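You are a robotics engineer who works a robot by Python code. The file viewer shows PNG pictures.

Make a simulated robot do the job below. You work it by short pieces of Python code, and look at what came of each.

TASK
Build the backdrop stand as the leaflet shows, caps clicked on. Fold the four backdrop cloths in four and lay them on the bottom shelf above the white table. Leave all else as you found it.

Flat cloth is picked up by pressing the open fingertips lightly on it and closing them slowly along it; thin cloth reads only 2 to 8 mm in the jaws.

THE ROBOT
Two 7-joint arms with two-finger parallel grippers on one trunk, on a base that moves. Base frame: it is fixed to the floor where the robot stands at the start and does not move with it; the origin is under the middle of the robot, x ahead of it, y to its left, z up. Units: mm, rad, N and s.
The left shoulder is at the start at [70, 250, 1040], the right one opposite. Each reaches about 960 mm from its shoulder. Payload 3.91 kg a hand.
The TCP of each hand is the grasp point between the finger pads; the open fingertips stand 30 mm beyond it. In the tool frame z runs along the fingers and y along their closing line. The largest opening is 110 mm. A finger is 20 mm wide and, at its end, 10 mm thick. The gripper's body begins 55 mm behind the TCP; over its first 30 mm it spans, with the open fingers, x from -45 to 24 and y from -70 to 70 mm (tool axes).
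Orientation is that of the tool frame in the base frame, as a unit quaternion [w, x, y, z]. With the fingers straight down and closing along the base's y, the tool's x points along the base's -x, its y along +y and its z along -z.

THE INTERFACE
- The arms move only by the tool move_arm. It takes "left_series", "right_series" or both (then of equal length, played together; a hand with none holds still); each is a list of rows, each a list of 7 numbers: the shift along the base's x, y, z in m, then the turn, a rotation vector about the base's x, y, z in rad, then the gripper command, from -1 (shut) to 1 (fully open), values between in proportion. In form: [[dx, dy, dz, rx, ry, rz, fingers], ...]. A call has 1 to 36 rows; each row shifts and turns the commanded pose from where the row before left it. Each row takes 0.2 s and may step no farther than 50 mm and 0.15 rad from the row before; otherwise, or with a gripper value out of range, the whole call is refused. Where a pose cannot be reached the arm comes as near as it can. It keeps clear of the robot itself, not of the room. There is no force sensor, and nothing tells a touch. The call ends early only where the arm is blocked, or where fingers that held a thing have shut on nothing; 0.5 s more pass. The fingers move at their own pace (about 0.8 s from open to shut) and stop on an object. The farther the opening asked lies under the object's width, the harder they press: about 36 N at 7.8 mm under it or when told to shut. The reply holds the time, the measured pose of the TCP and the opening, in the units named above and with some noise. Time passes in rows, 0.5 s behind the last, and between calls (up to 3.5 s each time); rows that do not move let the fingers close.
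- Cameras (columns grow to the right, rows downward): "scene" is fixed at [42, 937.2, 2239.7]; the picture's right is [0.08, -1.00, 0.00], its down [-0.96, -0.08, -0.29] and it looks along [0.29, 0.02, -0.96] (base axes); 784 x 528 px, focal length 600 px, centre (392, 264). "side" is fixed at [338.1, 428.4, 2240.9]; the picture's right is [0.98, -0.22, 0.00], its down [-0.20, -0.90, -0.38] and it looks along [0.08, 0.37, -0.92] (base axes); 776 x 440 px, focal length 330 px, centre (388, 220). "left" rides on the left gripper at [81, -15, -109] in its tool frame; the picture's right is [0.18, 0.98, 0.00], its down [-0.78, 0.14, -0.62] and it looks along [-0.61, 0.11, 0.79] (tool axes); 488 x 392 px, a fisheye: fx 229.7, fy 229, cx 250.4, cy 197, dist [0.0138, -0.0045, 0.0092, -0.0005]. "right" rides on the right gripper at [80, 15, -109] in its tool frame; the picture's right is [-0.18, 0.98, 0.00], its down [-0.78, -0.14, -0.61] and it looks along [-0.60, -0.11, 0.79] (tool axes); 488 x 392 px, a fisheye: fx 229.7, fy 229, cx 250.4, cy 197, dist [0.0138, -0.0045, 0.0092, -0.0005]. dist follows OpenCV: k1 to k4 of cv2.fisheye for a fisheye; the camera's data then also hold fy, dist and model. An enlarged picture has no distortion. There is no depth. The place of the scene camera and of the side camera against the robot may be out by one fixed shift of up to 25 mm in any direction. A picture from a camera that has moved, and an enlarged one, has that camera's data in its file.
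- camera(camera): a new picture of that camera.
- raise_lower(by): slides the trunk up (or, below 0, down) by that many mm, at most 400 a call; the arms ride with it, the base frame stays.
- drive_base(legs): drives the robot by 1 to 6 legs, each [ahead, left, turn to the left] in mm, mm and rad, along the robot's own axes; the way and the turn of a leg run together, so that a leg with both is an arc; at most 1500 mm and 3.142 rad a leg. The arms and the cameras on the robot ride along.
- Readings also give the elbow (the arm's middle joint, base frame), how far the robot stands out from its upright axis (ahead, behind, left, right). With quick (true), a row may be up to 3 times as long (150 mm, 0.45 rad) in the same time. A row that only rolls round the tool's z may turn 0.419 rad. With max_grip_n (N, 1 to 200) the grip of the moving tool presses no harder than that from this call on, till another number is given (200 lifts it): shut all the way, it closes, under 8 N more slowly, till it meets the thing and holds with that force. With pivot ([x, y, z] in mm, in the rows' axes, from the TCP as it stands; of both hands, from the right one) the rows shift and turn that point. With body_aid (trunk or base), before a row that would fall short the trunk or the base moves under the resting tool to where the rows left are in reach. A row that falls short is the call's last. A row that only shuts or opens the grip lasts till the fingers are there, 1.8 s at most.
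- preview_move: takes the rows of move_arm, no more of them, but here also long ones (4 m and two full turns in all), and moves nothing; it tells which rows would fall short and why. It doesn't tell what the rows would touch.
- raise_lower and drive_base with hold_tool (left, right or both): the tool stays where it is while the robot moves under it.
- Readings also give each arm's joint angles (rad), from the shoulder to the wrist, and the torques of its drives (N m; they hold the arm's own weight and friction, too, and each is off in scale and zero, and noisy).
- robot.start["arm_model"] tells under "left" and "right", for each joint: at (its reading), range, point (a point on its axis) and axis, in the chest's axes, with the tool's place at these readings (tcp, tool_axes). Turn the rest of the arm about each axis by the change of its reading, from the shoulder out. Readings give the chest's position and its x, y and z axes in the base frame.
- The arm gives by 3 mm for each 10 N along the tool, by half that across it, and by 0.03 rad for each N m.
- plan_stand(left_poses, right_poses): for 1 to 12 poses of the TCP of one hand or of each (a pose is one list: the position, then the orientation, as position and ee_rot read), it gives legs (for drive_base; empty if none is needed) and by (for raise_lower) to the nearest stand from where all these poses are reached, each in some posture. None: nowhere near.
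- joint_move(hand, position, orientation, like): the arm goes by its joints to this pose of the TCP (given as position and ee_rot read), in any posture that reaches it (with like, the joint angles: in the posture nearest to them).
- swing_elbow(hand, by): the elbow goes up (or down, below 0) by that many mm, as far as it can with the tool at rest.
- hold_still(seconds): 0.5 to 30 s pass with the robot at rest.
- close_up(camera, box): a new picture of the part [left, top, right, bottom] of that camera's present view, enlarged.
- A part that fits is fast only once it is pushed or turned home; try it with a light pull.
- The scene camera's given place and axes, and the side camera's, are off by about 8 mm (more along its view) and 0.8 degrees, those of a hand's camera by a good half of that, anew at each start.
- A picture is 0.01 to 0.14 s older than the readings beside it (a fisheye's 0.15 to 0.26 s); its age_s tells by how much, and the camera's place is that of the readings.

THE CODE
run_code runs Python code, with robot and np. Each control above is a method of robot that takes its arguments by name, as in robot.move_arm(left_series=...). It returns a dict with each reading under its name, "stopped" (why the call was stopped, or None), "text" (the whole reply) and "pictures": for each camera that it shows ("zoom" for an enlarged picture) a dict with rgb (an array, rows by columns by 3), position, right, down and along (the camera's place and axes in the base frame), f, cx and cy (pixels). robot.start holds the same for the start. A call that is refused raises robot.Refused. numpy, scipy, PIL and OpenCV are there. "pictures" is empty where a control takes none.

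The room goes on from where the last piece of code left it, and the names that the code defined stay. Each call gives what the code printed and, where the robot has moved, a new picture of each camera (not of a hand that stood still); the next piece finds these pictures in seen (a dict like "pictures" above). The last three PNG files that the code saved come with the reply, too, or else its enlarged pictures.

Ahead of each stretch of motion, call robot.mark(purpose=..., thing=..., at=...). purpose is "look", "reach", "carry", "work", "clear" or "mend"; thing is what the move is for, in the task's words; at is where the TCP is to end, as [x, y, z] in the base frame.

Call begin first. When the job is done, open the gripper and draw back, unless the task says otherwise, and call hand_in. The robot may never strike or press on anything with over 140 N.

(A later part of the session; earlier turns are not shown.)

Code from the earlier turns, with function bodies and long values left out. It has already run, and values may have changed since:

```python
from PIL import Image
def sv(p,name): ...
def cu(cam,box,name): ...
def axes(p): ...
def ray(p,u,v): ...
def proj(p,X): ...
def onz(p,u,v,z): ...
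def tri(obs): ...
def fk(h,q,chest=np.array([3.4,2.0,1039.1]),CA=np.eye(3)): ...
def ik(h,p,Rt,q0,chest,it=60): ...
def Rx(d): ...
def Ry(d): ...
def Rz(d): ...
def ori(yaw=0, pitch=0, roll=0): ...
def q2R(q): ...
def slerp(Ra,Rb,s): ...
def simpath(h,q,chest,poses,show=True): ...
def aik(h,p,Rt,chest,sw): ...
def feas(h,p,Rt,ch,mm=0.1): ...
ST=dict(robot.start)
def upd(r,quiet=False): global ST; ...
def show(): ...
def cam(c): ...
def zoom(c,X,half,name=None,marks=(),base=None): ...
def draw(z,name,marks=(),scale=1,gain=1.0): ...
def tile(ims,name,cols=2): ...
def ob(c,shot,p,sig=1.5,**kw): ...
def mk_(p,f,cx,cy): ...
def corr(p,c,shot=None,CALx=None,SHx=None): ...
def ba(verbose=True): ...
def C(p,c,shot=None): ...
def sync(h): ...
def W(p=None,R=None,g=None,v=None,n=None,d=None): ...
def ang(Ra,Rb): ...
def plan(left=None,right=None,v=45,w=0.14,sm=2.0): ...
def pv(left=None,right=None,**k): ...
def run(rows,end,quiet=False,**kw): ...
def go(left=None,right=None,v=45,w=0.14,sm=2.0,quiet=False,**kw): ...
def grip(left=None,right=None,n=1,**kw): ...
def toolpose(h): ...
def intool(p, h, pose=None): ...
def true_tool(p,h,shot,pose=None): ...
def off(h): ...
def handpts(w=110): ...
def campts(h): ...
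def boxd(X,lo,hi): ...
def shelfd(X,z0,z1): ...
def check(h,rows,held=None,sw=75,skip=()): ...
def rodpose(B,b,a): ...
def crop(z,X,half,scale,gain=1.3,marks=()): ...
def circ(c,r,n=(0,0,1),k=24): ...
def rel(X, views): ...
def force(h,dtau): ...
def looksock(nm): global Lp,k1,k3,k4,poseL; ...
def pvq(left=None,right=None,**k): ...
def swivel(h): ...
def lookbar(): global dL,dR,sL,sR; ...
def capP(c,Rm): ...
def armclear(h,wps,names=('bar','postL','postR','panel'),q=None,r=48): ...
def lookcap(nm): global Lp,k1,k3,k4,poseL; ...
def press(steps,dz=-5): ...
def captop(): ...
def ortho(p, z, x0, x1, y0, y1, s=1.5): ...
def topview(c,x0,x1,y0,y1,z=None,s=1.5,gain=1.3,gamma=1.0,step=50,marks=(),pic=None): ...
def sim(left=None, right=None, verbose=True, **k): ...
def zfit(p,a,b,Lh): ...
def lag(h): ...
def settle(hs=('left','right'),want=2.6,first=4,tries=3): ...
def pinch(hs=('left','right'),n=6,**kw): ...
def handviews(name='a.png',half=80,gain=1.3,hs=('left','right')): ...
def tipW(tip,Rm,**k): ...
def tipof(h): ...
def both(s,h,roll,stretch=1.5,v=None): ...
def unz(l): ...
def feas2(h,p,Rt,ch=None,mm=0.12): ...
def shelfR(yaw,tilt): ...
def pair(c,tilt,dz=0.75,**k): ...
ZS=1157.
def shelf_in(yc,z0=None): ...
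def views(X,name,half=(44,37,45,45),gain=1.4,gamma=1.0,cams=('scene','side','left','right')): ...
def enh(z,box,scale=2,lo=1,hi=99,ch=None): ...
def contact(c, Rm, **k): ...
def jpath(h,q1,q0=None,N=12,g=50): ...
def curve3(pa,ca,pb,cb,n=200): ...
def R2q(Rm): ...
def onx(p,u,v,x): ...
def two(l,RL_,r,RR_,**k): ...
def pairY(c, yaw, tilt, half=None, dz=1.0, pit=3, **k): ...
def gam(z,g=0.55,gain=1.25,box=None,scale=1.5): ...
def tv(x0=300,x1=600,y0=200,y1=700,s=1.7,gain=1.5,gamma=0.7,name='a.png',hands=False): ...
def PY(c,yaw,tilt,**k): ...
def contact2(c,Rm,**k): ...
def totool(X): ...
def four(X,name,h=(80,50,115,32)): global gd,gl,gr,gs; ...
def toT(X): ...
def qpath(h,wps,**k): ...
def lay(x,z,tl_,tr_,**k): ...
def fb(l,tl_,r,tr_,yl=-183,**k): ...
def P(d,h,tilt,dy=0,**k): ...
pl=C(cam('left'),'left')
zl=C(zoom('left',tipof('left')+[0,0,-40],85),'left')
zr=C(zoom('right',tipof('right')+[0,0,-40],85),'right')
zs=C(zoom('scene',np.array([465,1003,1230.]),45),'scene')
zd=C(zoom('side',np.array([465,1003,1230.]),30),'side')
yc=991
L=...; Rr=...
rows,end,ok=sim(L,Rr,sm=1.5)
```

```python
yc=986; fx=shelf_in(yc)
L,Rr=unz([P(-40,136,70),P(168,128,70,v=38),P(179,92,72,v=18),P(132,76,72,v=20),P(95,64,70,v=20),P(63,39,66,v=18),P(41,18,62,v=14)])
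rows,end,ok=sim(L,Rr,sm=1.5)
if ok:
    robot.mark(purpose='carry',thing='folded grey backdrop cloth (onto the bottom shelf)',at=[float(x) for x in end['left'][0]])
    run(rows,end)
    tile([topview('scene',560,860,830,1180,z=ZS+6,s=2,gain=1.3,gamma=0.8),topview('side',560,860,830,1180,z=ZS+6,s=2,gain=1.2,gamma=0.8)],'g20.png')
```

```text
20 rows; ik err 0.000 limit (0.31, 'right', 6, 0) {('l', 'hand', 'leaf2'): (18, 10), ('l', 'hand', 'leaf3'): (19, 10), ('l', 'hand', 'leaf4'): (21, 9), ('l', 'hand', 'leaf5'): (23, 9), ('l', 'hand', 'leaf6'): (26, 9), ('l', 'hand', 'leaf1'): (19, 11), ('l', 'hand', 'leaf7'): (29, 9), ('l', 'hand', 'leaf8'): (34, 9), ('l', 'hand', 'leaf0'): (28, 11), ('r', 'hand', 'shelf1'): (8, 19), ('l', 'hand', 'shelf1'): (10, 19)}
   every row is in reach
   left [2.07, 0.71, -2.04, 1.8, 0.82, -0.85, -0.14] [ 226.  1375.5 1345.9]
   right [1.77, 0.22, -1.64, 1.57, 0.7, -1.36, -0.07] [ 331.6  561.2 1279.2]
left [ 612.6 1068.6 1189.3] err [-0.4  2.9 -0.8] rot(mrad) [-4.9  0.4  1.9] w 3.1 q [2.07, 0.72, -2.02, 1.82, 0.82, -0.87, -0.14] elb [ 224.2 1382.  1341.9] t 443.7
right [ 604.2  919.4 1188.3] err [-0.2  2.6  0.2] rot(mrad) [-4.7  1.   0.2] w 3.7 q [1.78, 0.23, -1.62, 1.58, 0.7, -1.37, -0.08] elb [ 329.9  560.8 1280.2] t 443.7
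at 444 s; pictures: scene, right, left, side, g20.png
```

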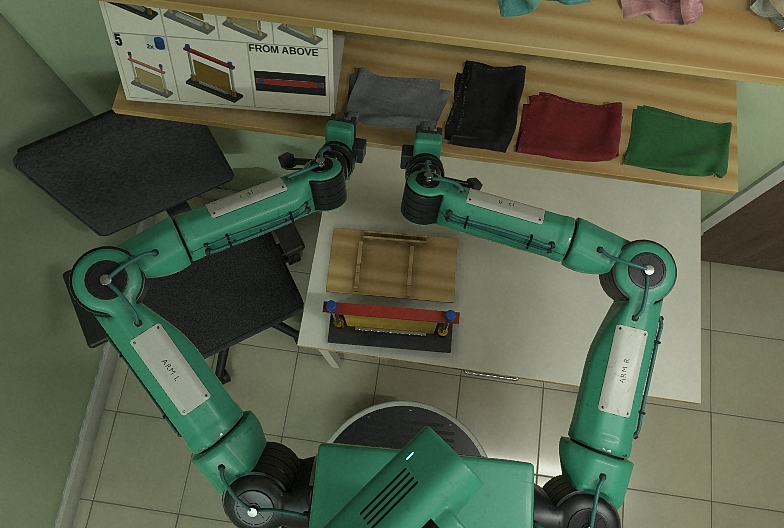

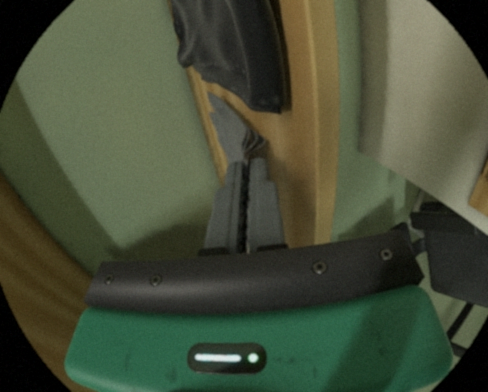

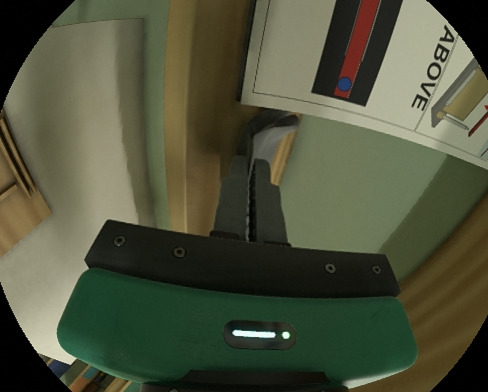

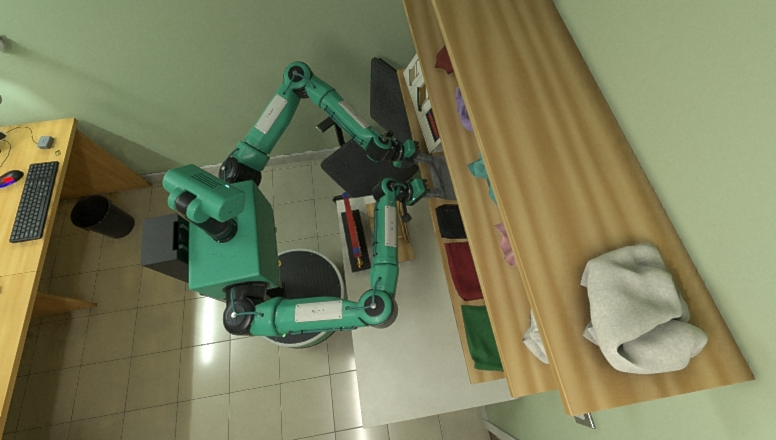

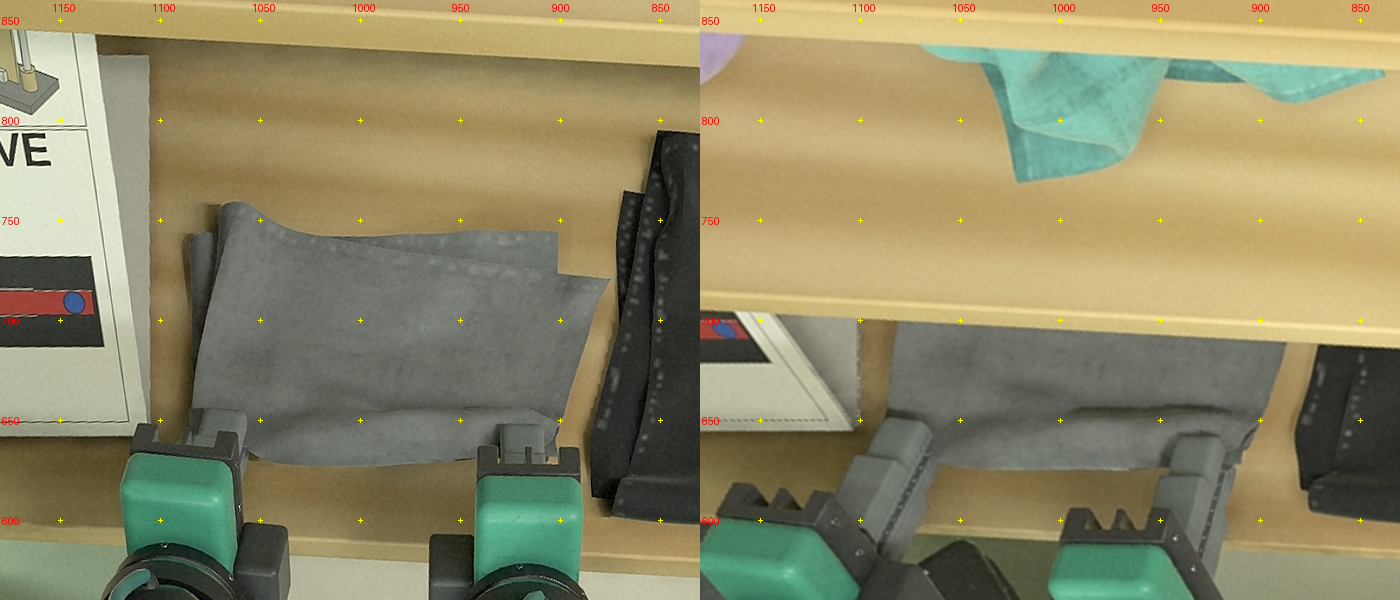

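```python
L,Rr=unz([P(2,23,62,v=14),P(-60,30,58,v=30),P(-170,20,50,g=60)])
robot.mark(purpose='clear',thing='folded grey backdrop cloth (laid on the shelf)',at=[float(x) for x in L[-1]['p']])
grip(left=15,right=15,n=2)
rows,end,ok=sim(L,Rr,sm=1.5)
if ok:
    run(rows,end)
    topview('scene',540,860,290,1180,z=ZS+6,s=1.9,gain=1.4,gamma=0.75).save('g21.png')
```

```text
left [ 612.9 1068.5 1189.1] err [-0.1  2.8 -1. ] rot(mrad) [-4.9  0.4  1.9] w 15.1 q [2.07, 0.72, -2.02, 1.82, 0.82, -0.87, -0.14] elb [ 224.  1380.9 1342. ] t 444.5
right [ 604.7  919.3 1188.3] err [0.3 2.5 0.2] rot(mrad) [-5.4  1.7  1.5] w 14.7 q [1.78, 0.23, -1.62, 1.58, 0.7, -1.37, -0.08] elb [ 329.9  561.9 1280. ] t 444.5
9 rows; ik err 0.000 limit (0.17, 'left', 4, 8) {('l', 'hand', 'shelf1'): (4, 0), ('r', 'hand', 'shelf1'): (2, 0)}
   every row is in reach
   left [2.3, 0.94, -1.99, 2.34, 1.13, -1.16, -0.12] [ 138.3 1442.7 1363.6]
   right [1.83, 0.22, -1.47, 2.03, 1.0, -1.78, 0.19] [ 327.3  565.  1302.8]
left [ 405.6 1080.5 1196.8] err [ 0.1  2.8 -0.5] rot(mrad) [ 0.   2.  -0.8] w 60.3 q [2.33, 0.94, -2.0, 2.34, 1.14, -1.16, -0.12] elb [ 133.1 1444.  1366.2] t 446.8
right [ 396.9  931.4 1195.5] err [-0.   2.6  0.2] rot(mrad) [-0.6  0.1  0.1] w 59.7 q [1.84, 0.22, -1.47, 2.03, 1.01, -1.78, 0.19] elb [ 324.1  567.3 1305.9] t 446.8
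at 447 s; pictures: scene, right, left, side, g21.png
```

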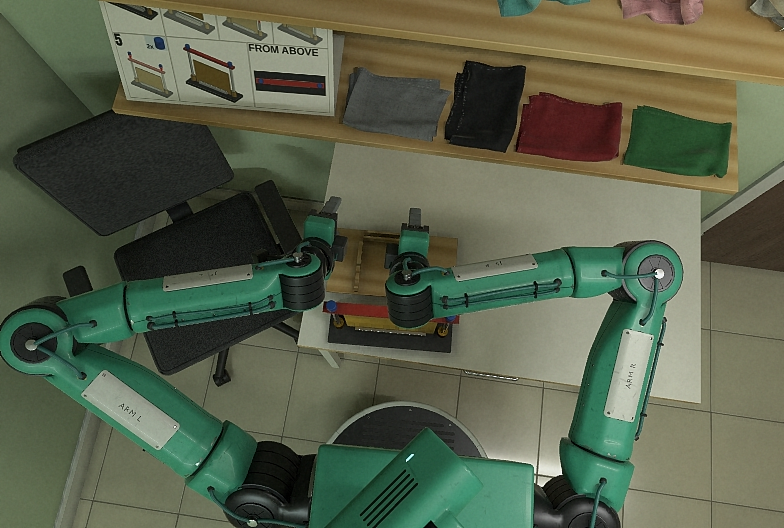

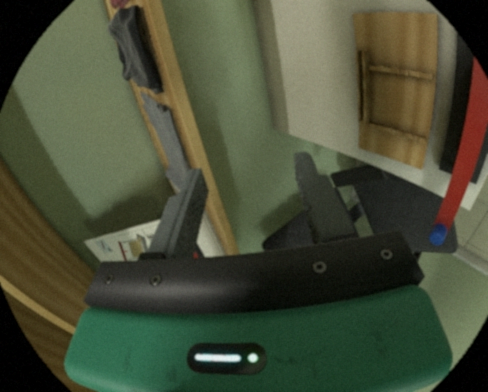

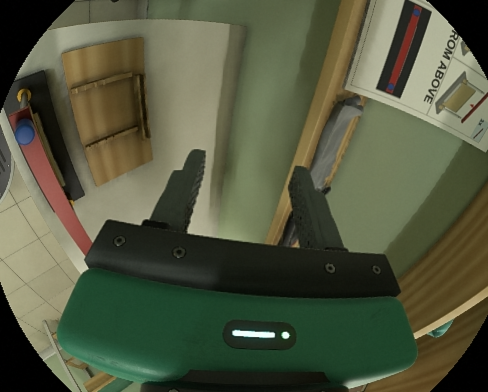

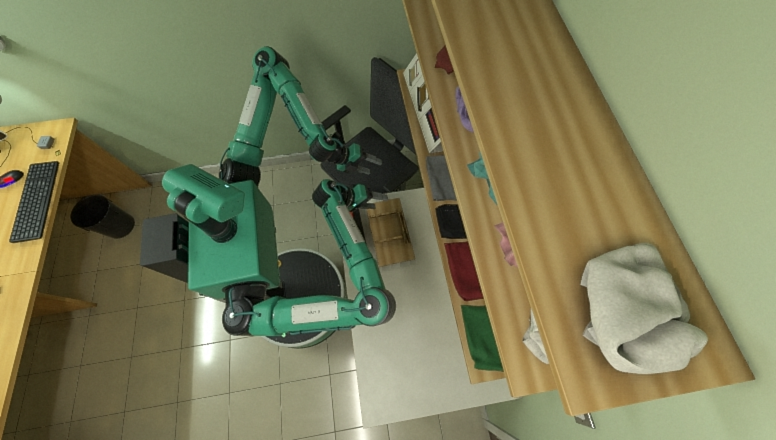

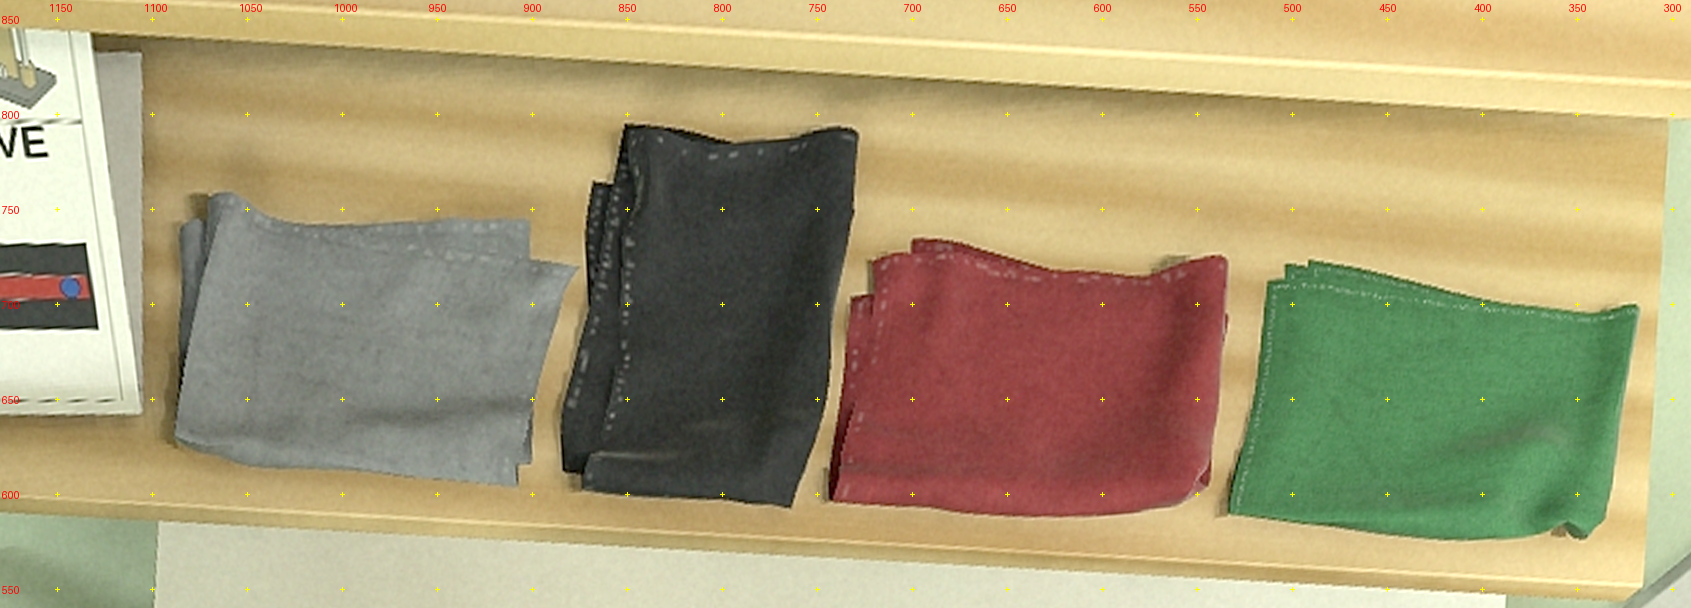

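```python
c1=np.array([297,836.5,1000.]); c2=np.array([297,1086.5,1000.])
a=C(zoom('scene',np.array([297,961,900.]),55),'scene'); b=C(zoom('left',c2-[0,0,25],35),'left'); c=C(zoom('right',c2-[0,0,15],30),'right'); d=C(zoom('scene',c1-[0,0,10],12),'scene')
e=C(zoom('scene',c2-[0,0,10],12),'scene'); f=C(zoom('scene',np.array([700,1290,1250.]),75),'scene')
tile([draw(a,None,marks=[c1,c2],gain=1.4),draw(f,None,gain=1.2),draw(b,None,marks=[c2],gain=1.5),draw(c,None,marks=[c2],gain=1.5),draw(e,None,marks=[c2],gain=1.5),draw(d,None,marks=[c1],gain=1.5)],'g22.png')
print(ST['stands out'])
```

```text
[580.0, 290.0, 640.0, 380.0]
at 447 s; pictures: g22.png
```

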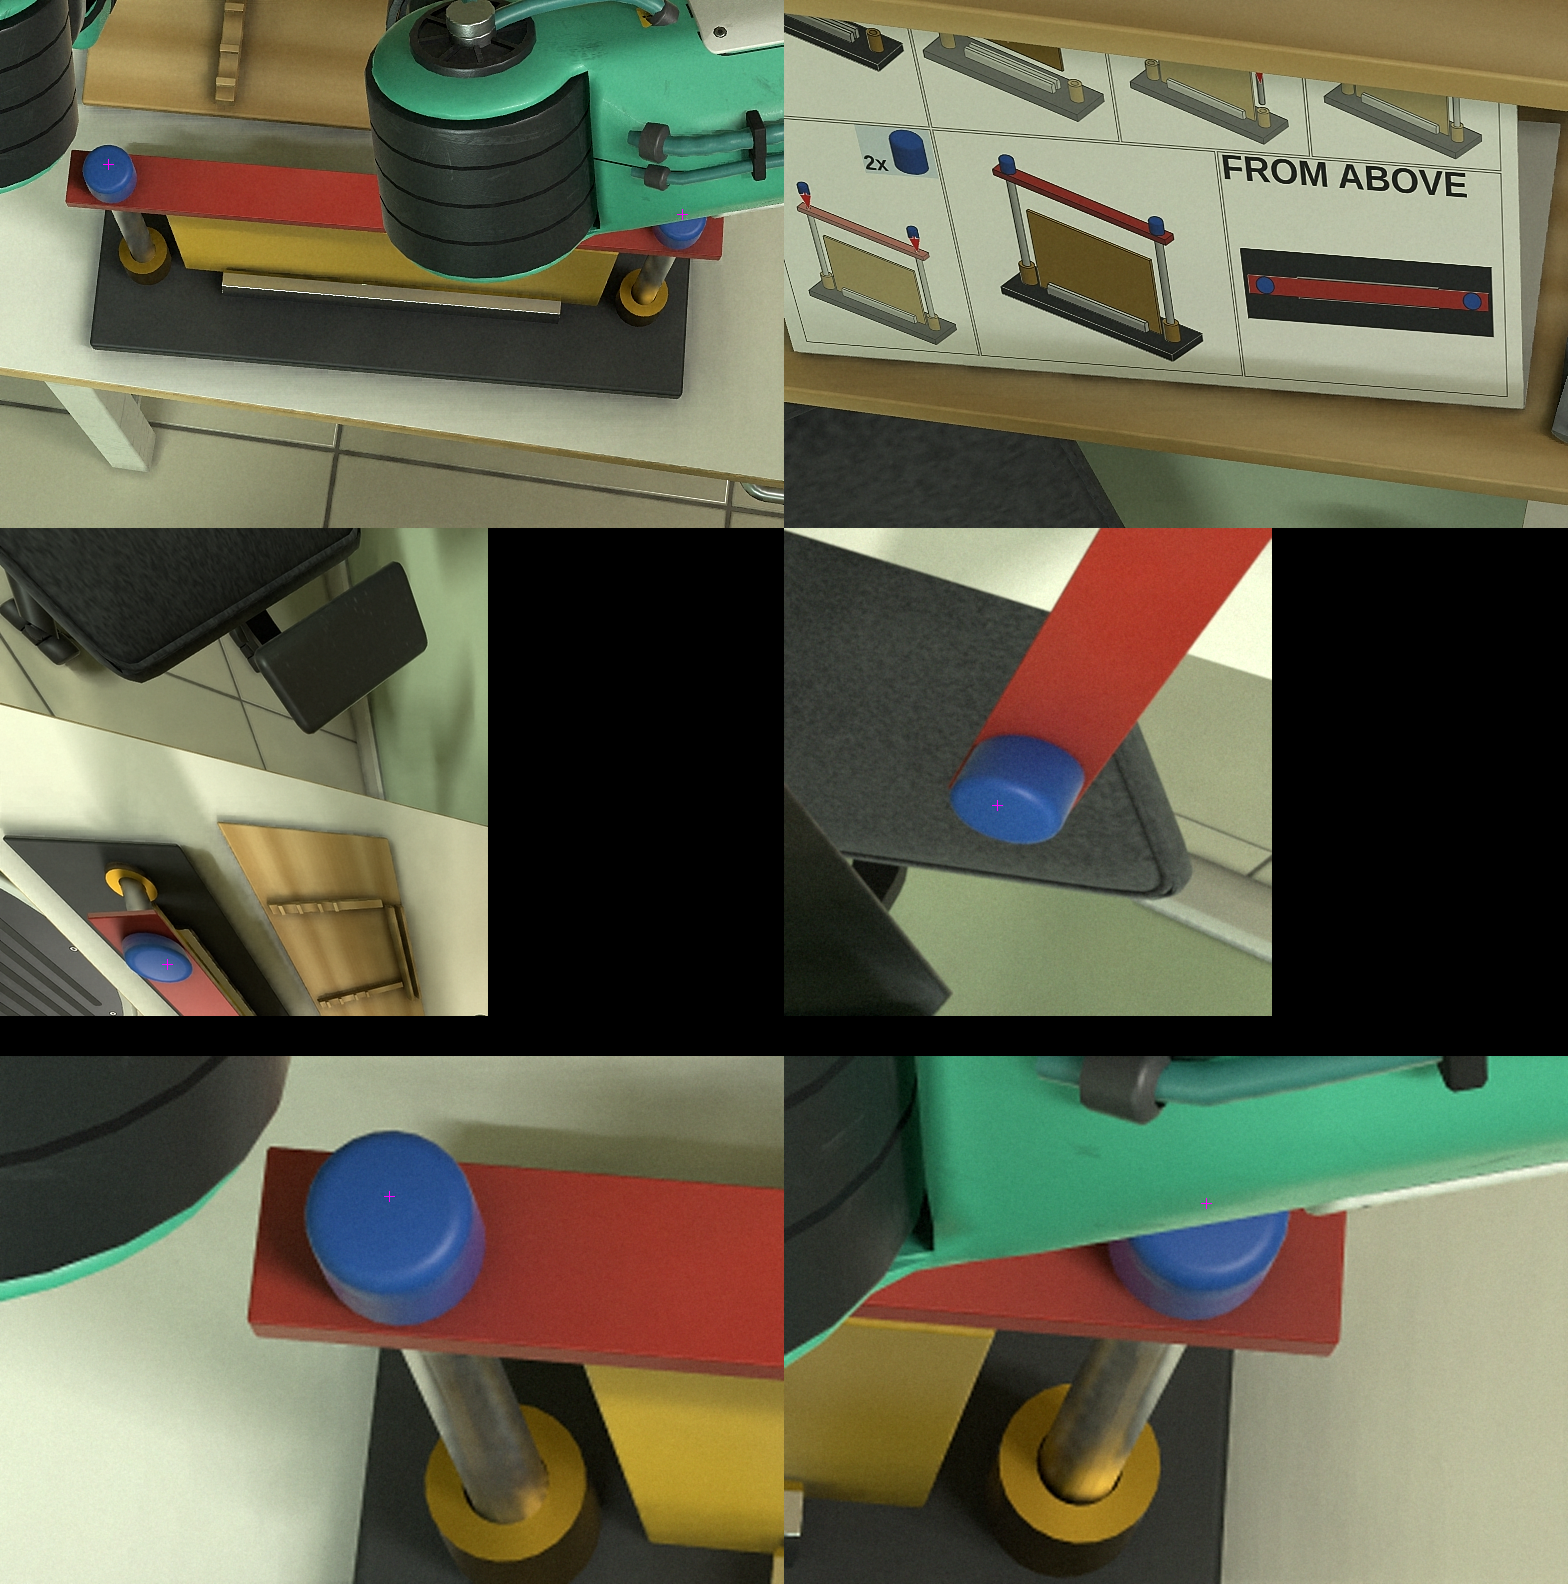

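```python
ims=[]
for c in ('scene','side'):
    ims+= [Image.fromarray(np.asarray(robot.start['pictures'][c]['rgb']).astype(np.uint8)),Image.fromarray(np.asarray(cam(c)['rgb']).astype(np.uint8))]
tile(ims,'g23.png'); show()
```

```text
left [ 405.6 1080.5 1196.8] w 60.3 q [2.33, 0.94, -2.0, 2.34, 1.14, -1.16, -0.12] elb [ 133.1 1444.  1366.2]
right [ 396.9  931.4 1195.5] w 59.7 q [1.84, 0.22, -1.47, 2.03, 1.01, -1.78, 0.19] elb [ 324.1  567.3 1305.9]
t 446.8 base [-127.0, 886.7, -0.002] chest [-121.7, 883.5, 1199.7]
at 447 s; pictures: g23.png
```

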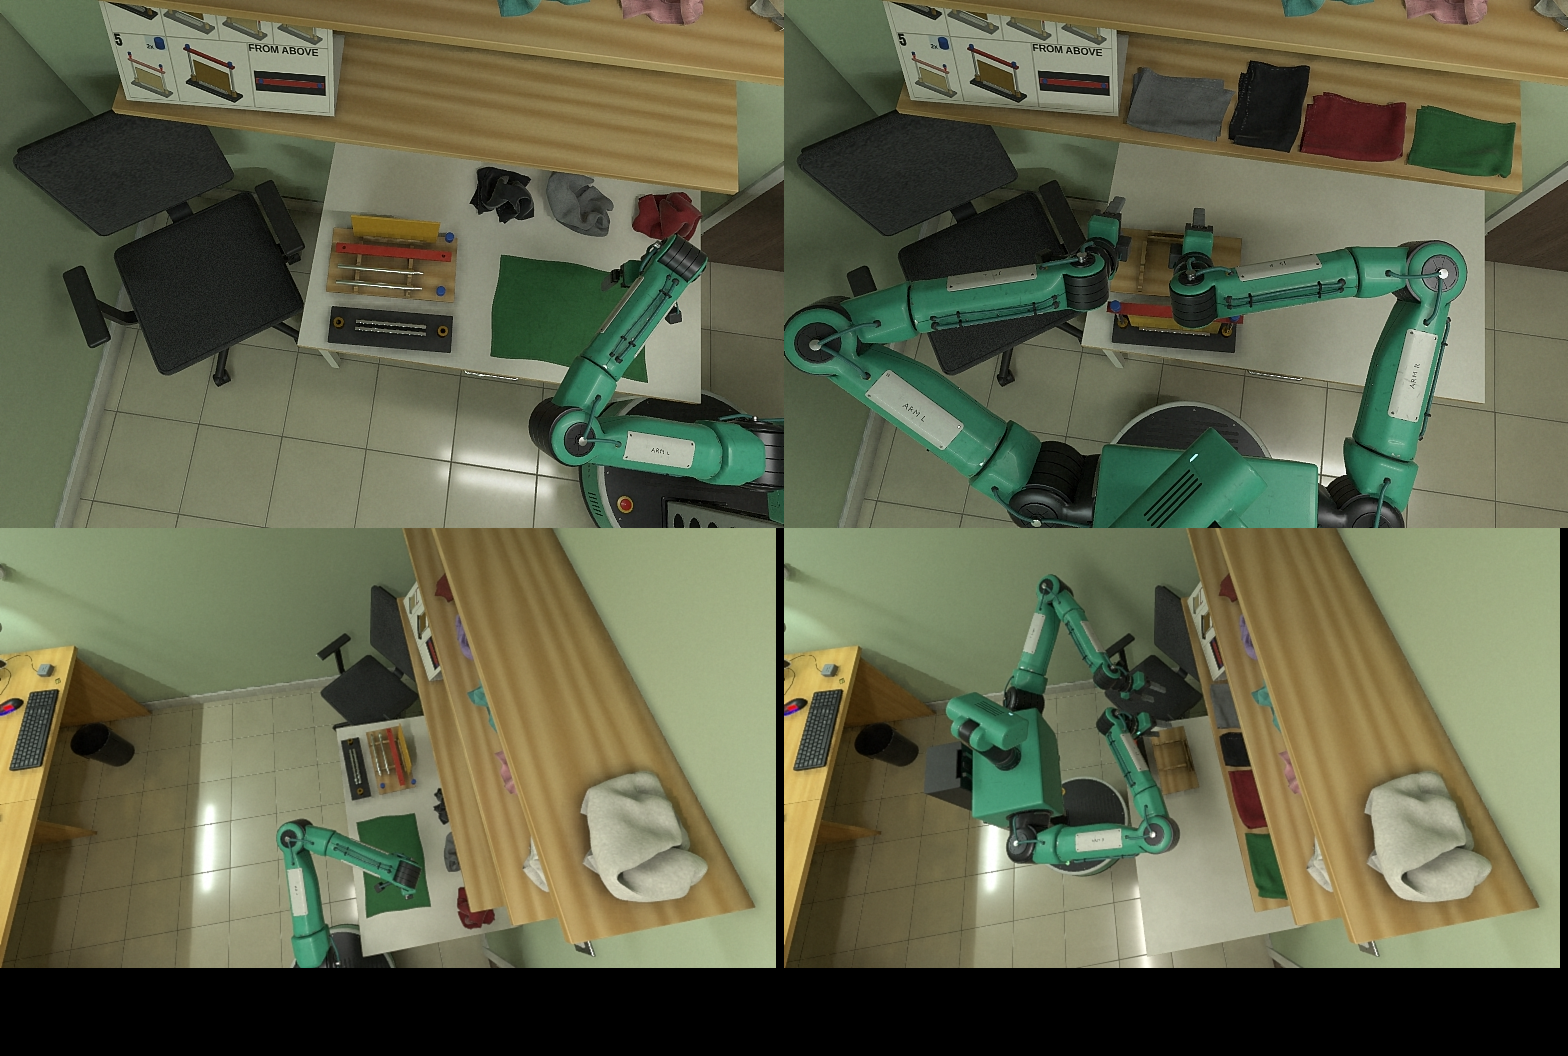

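Request:
hand_in()

```text
Handed in.
```

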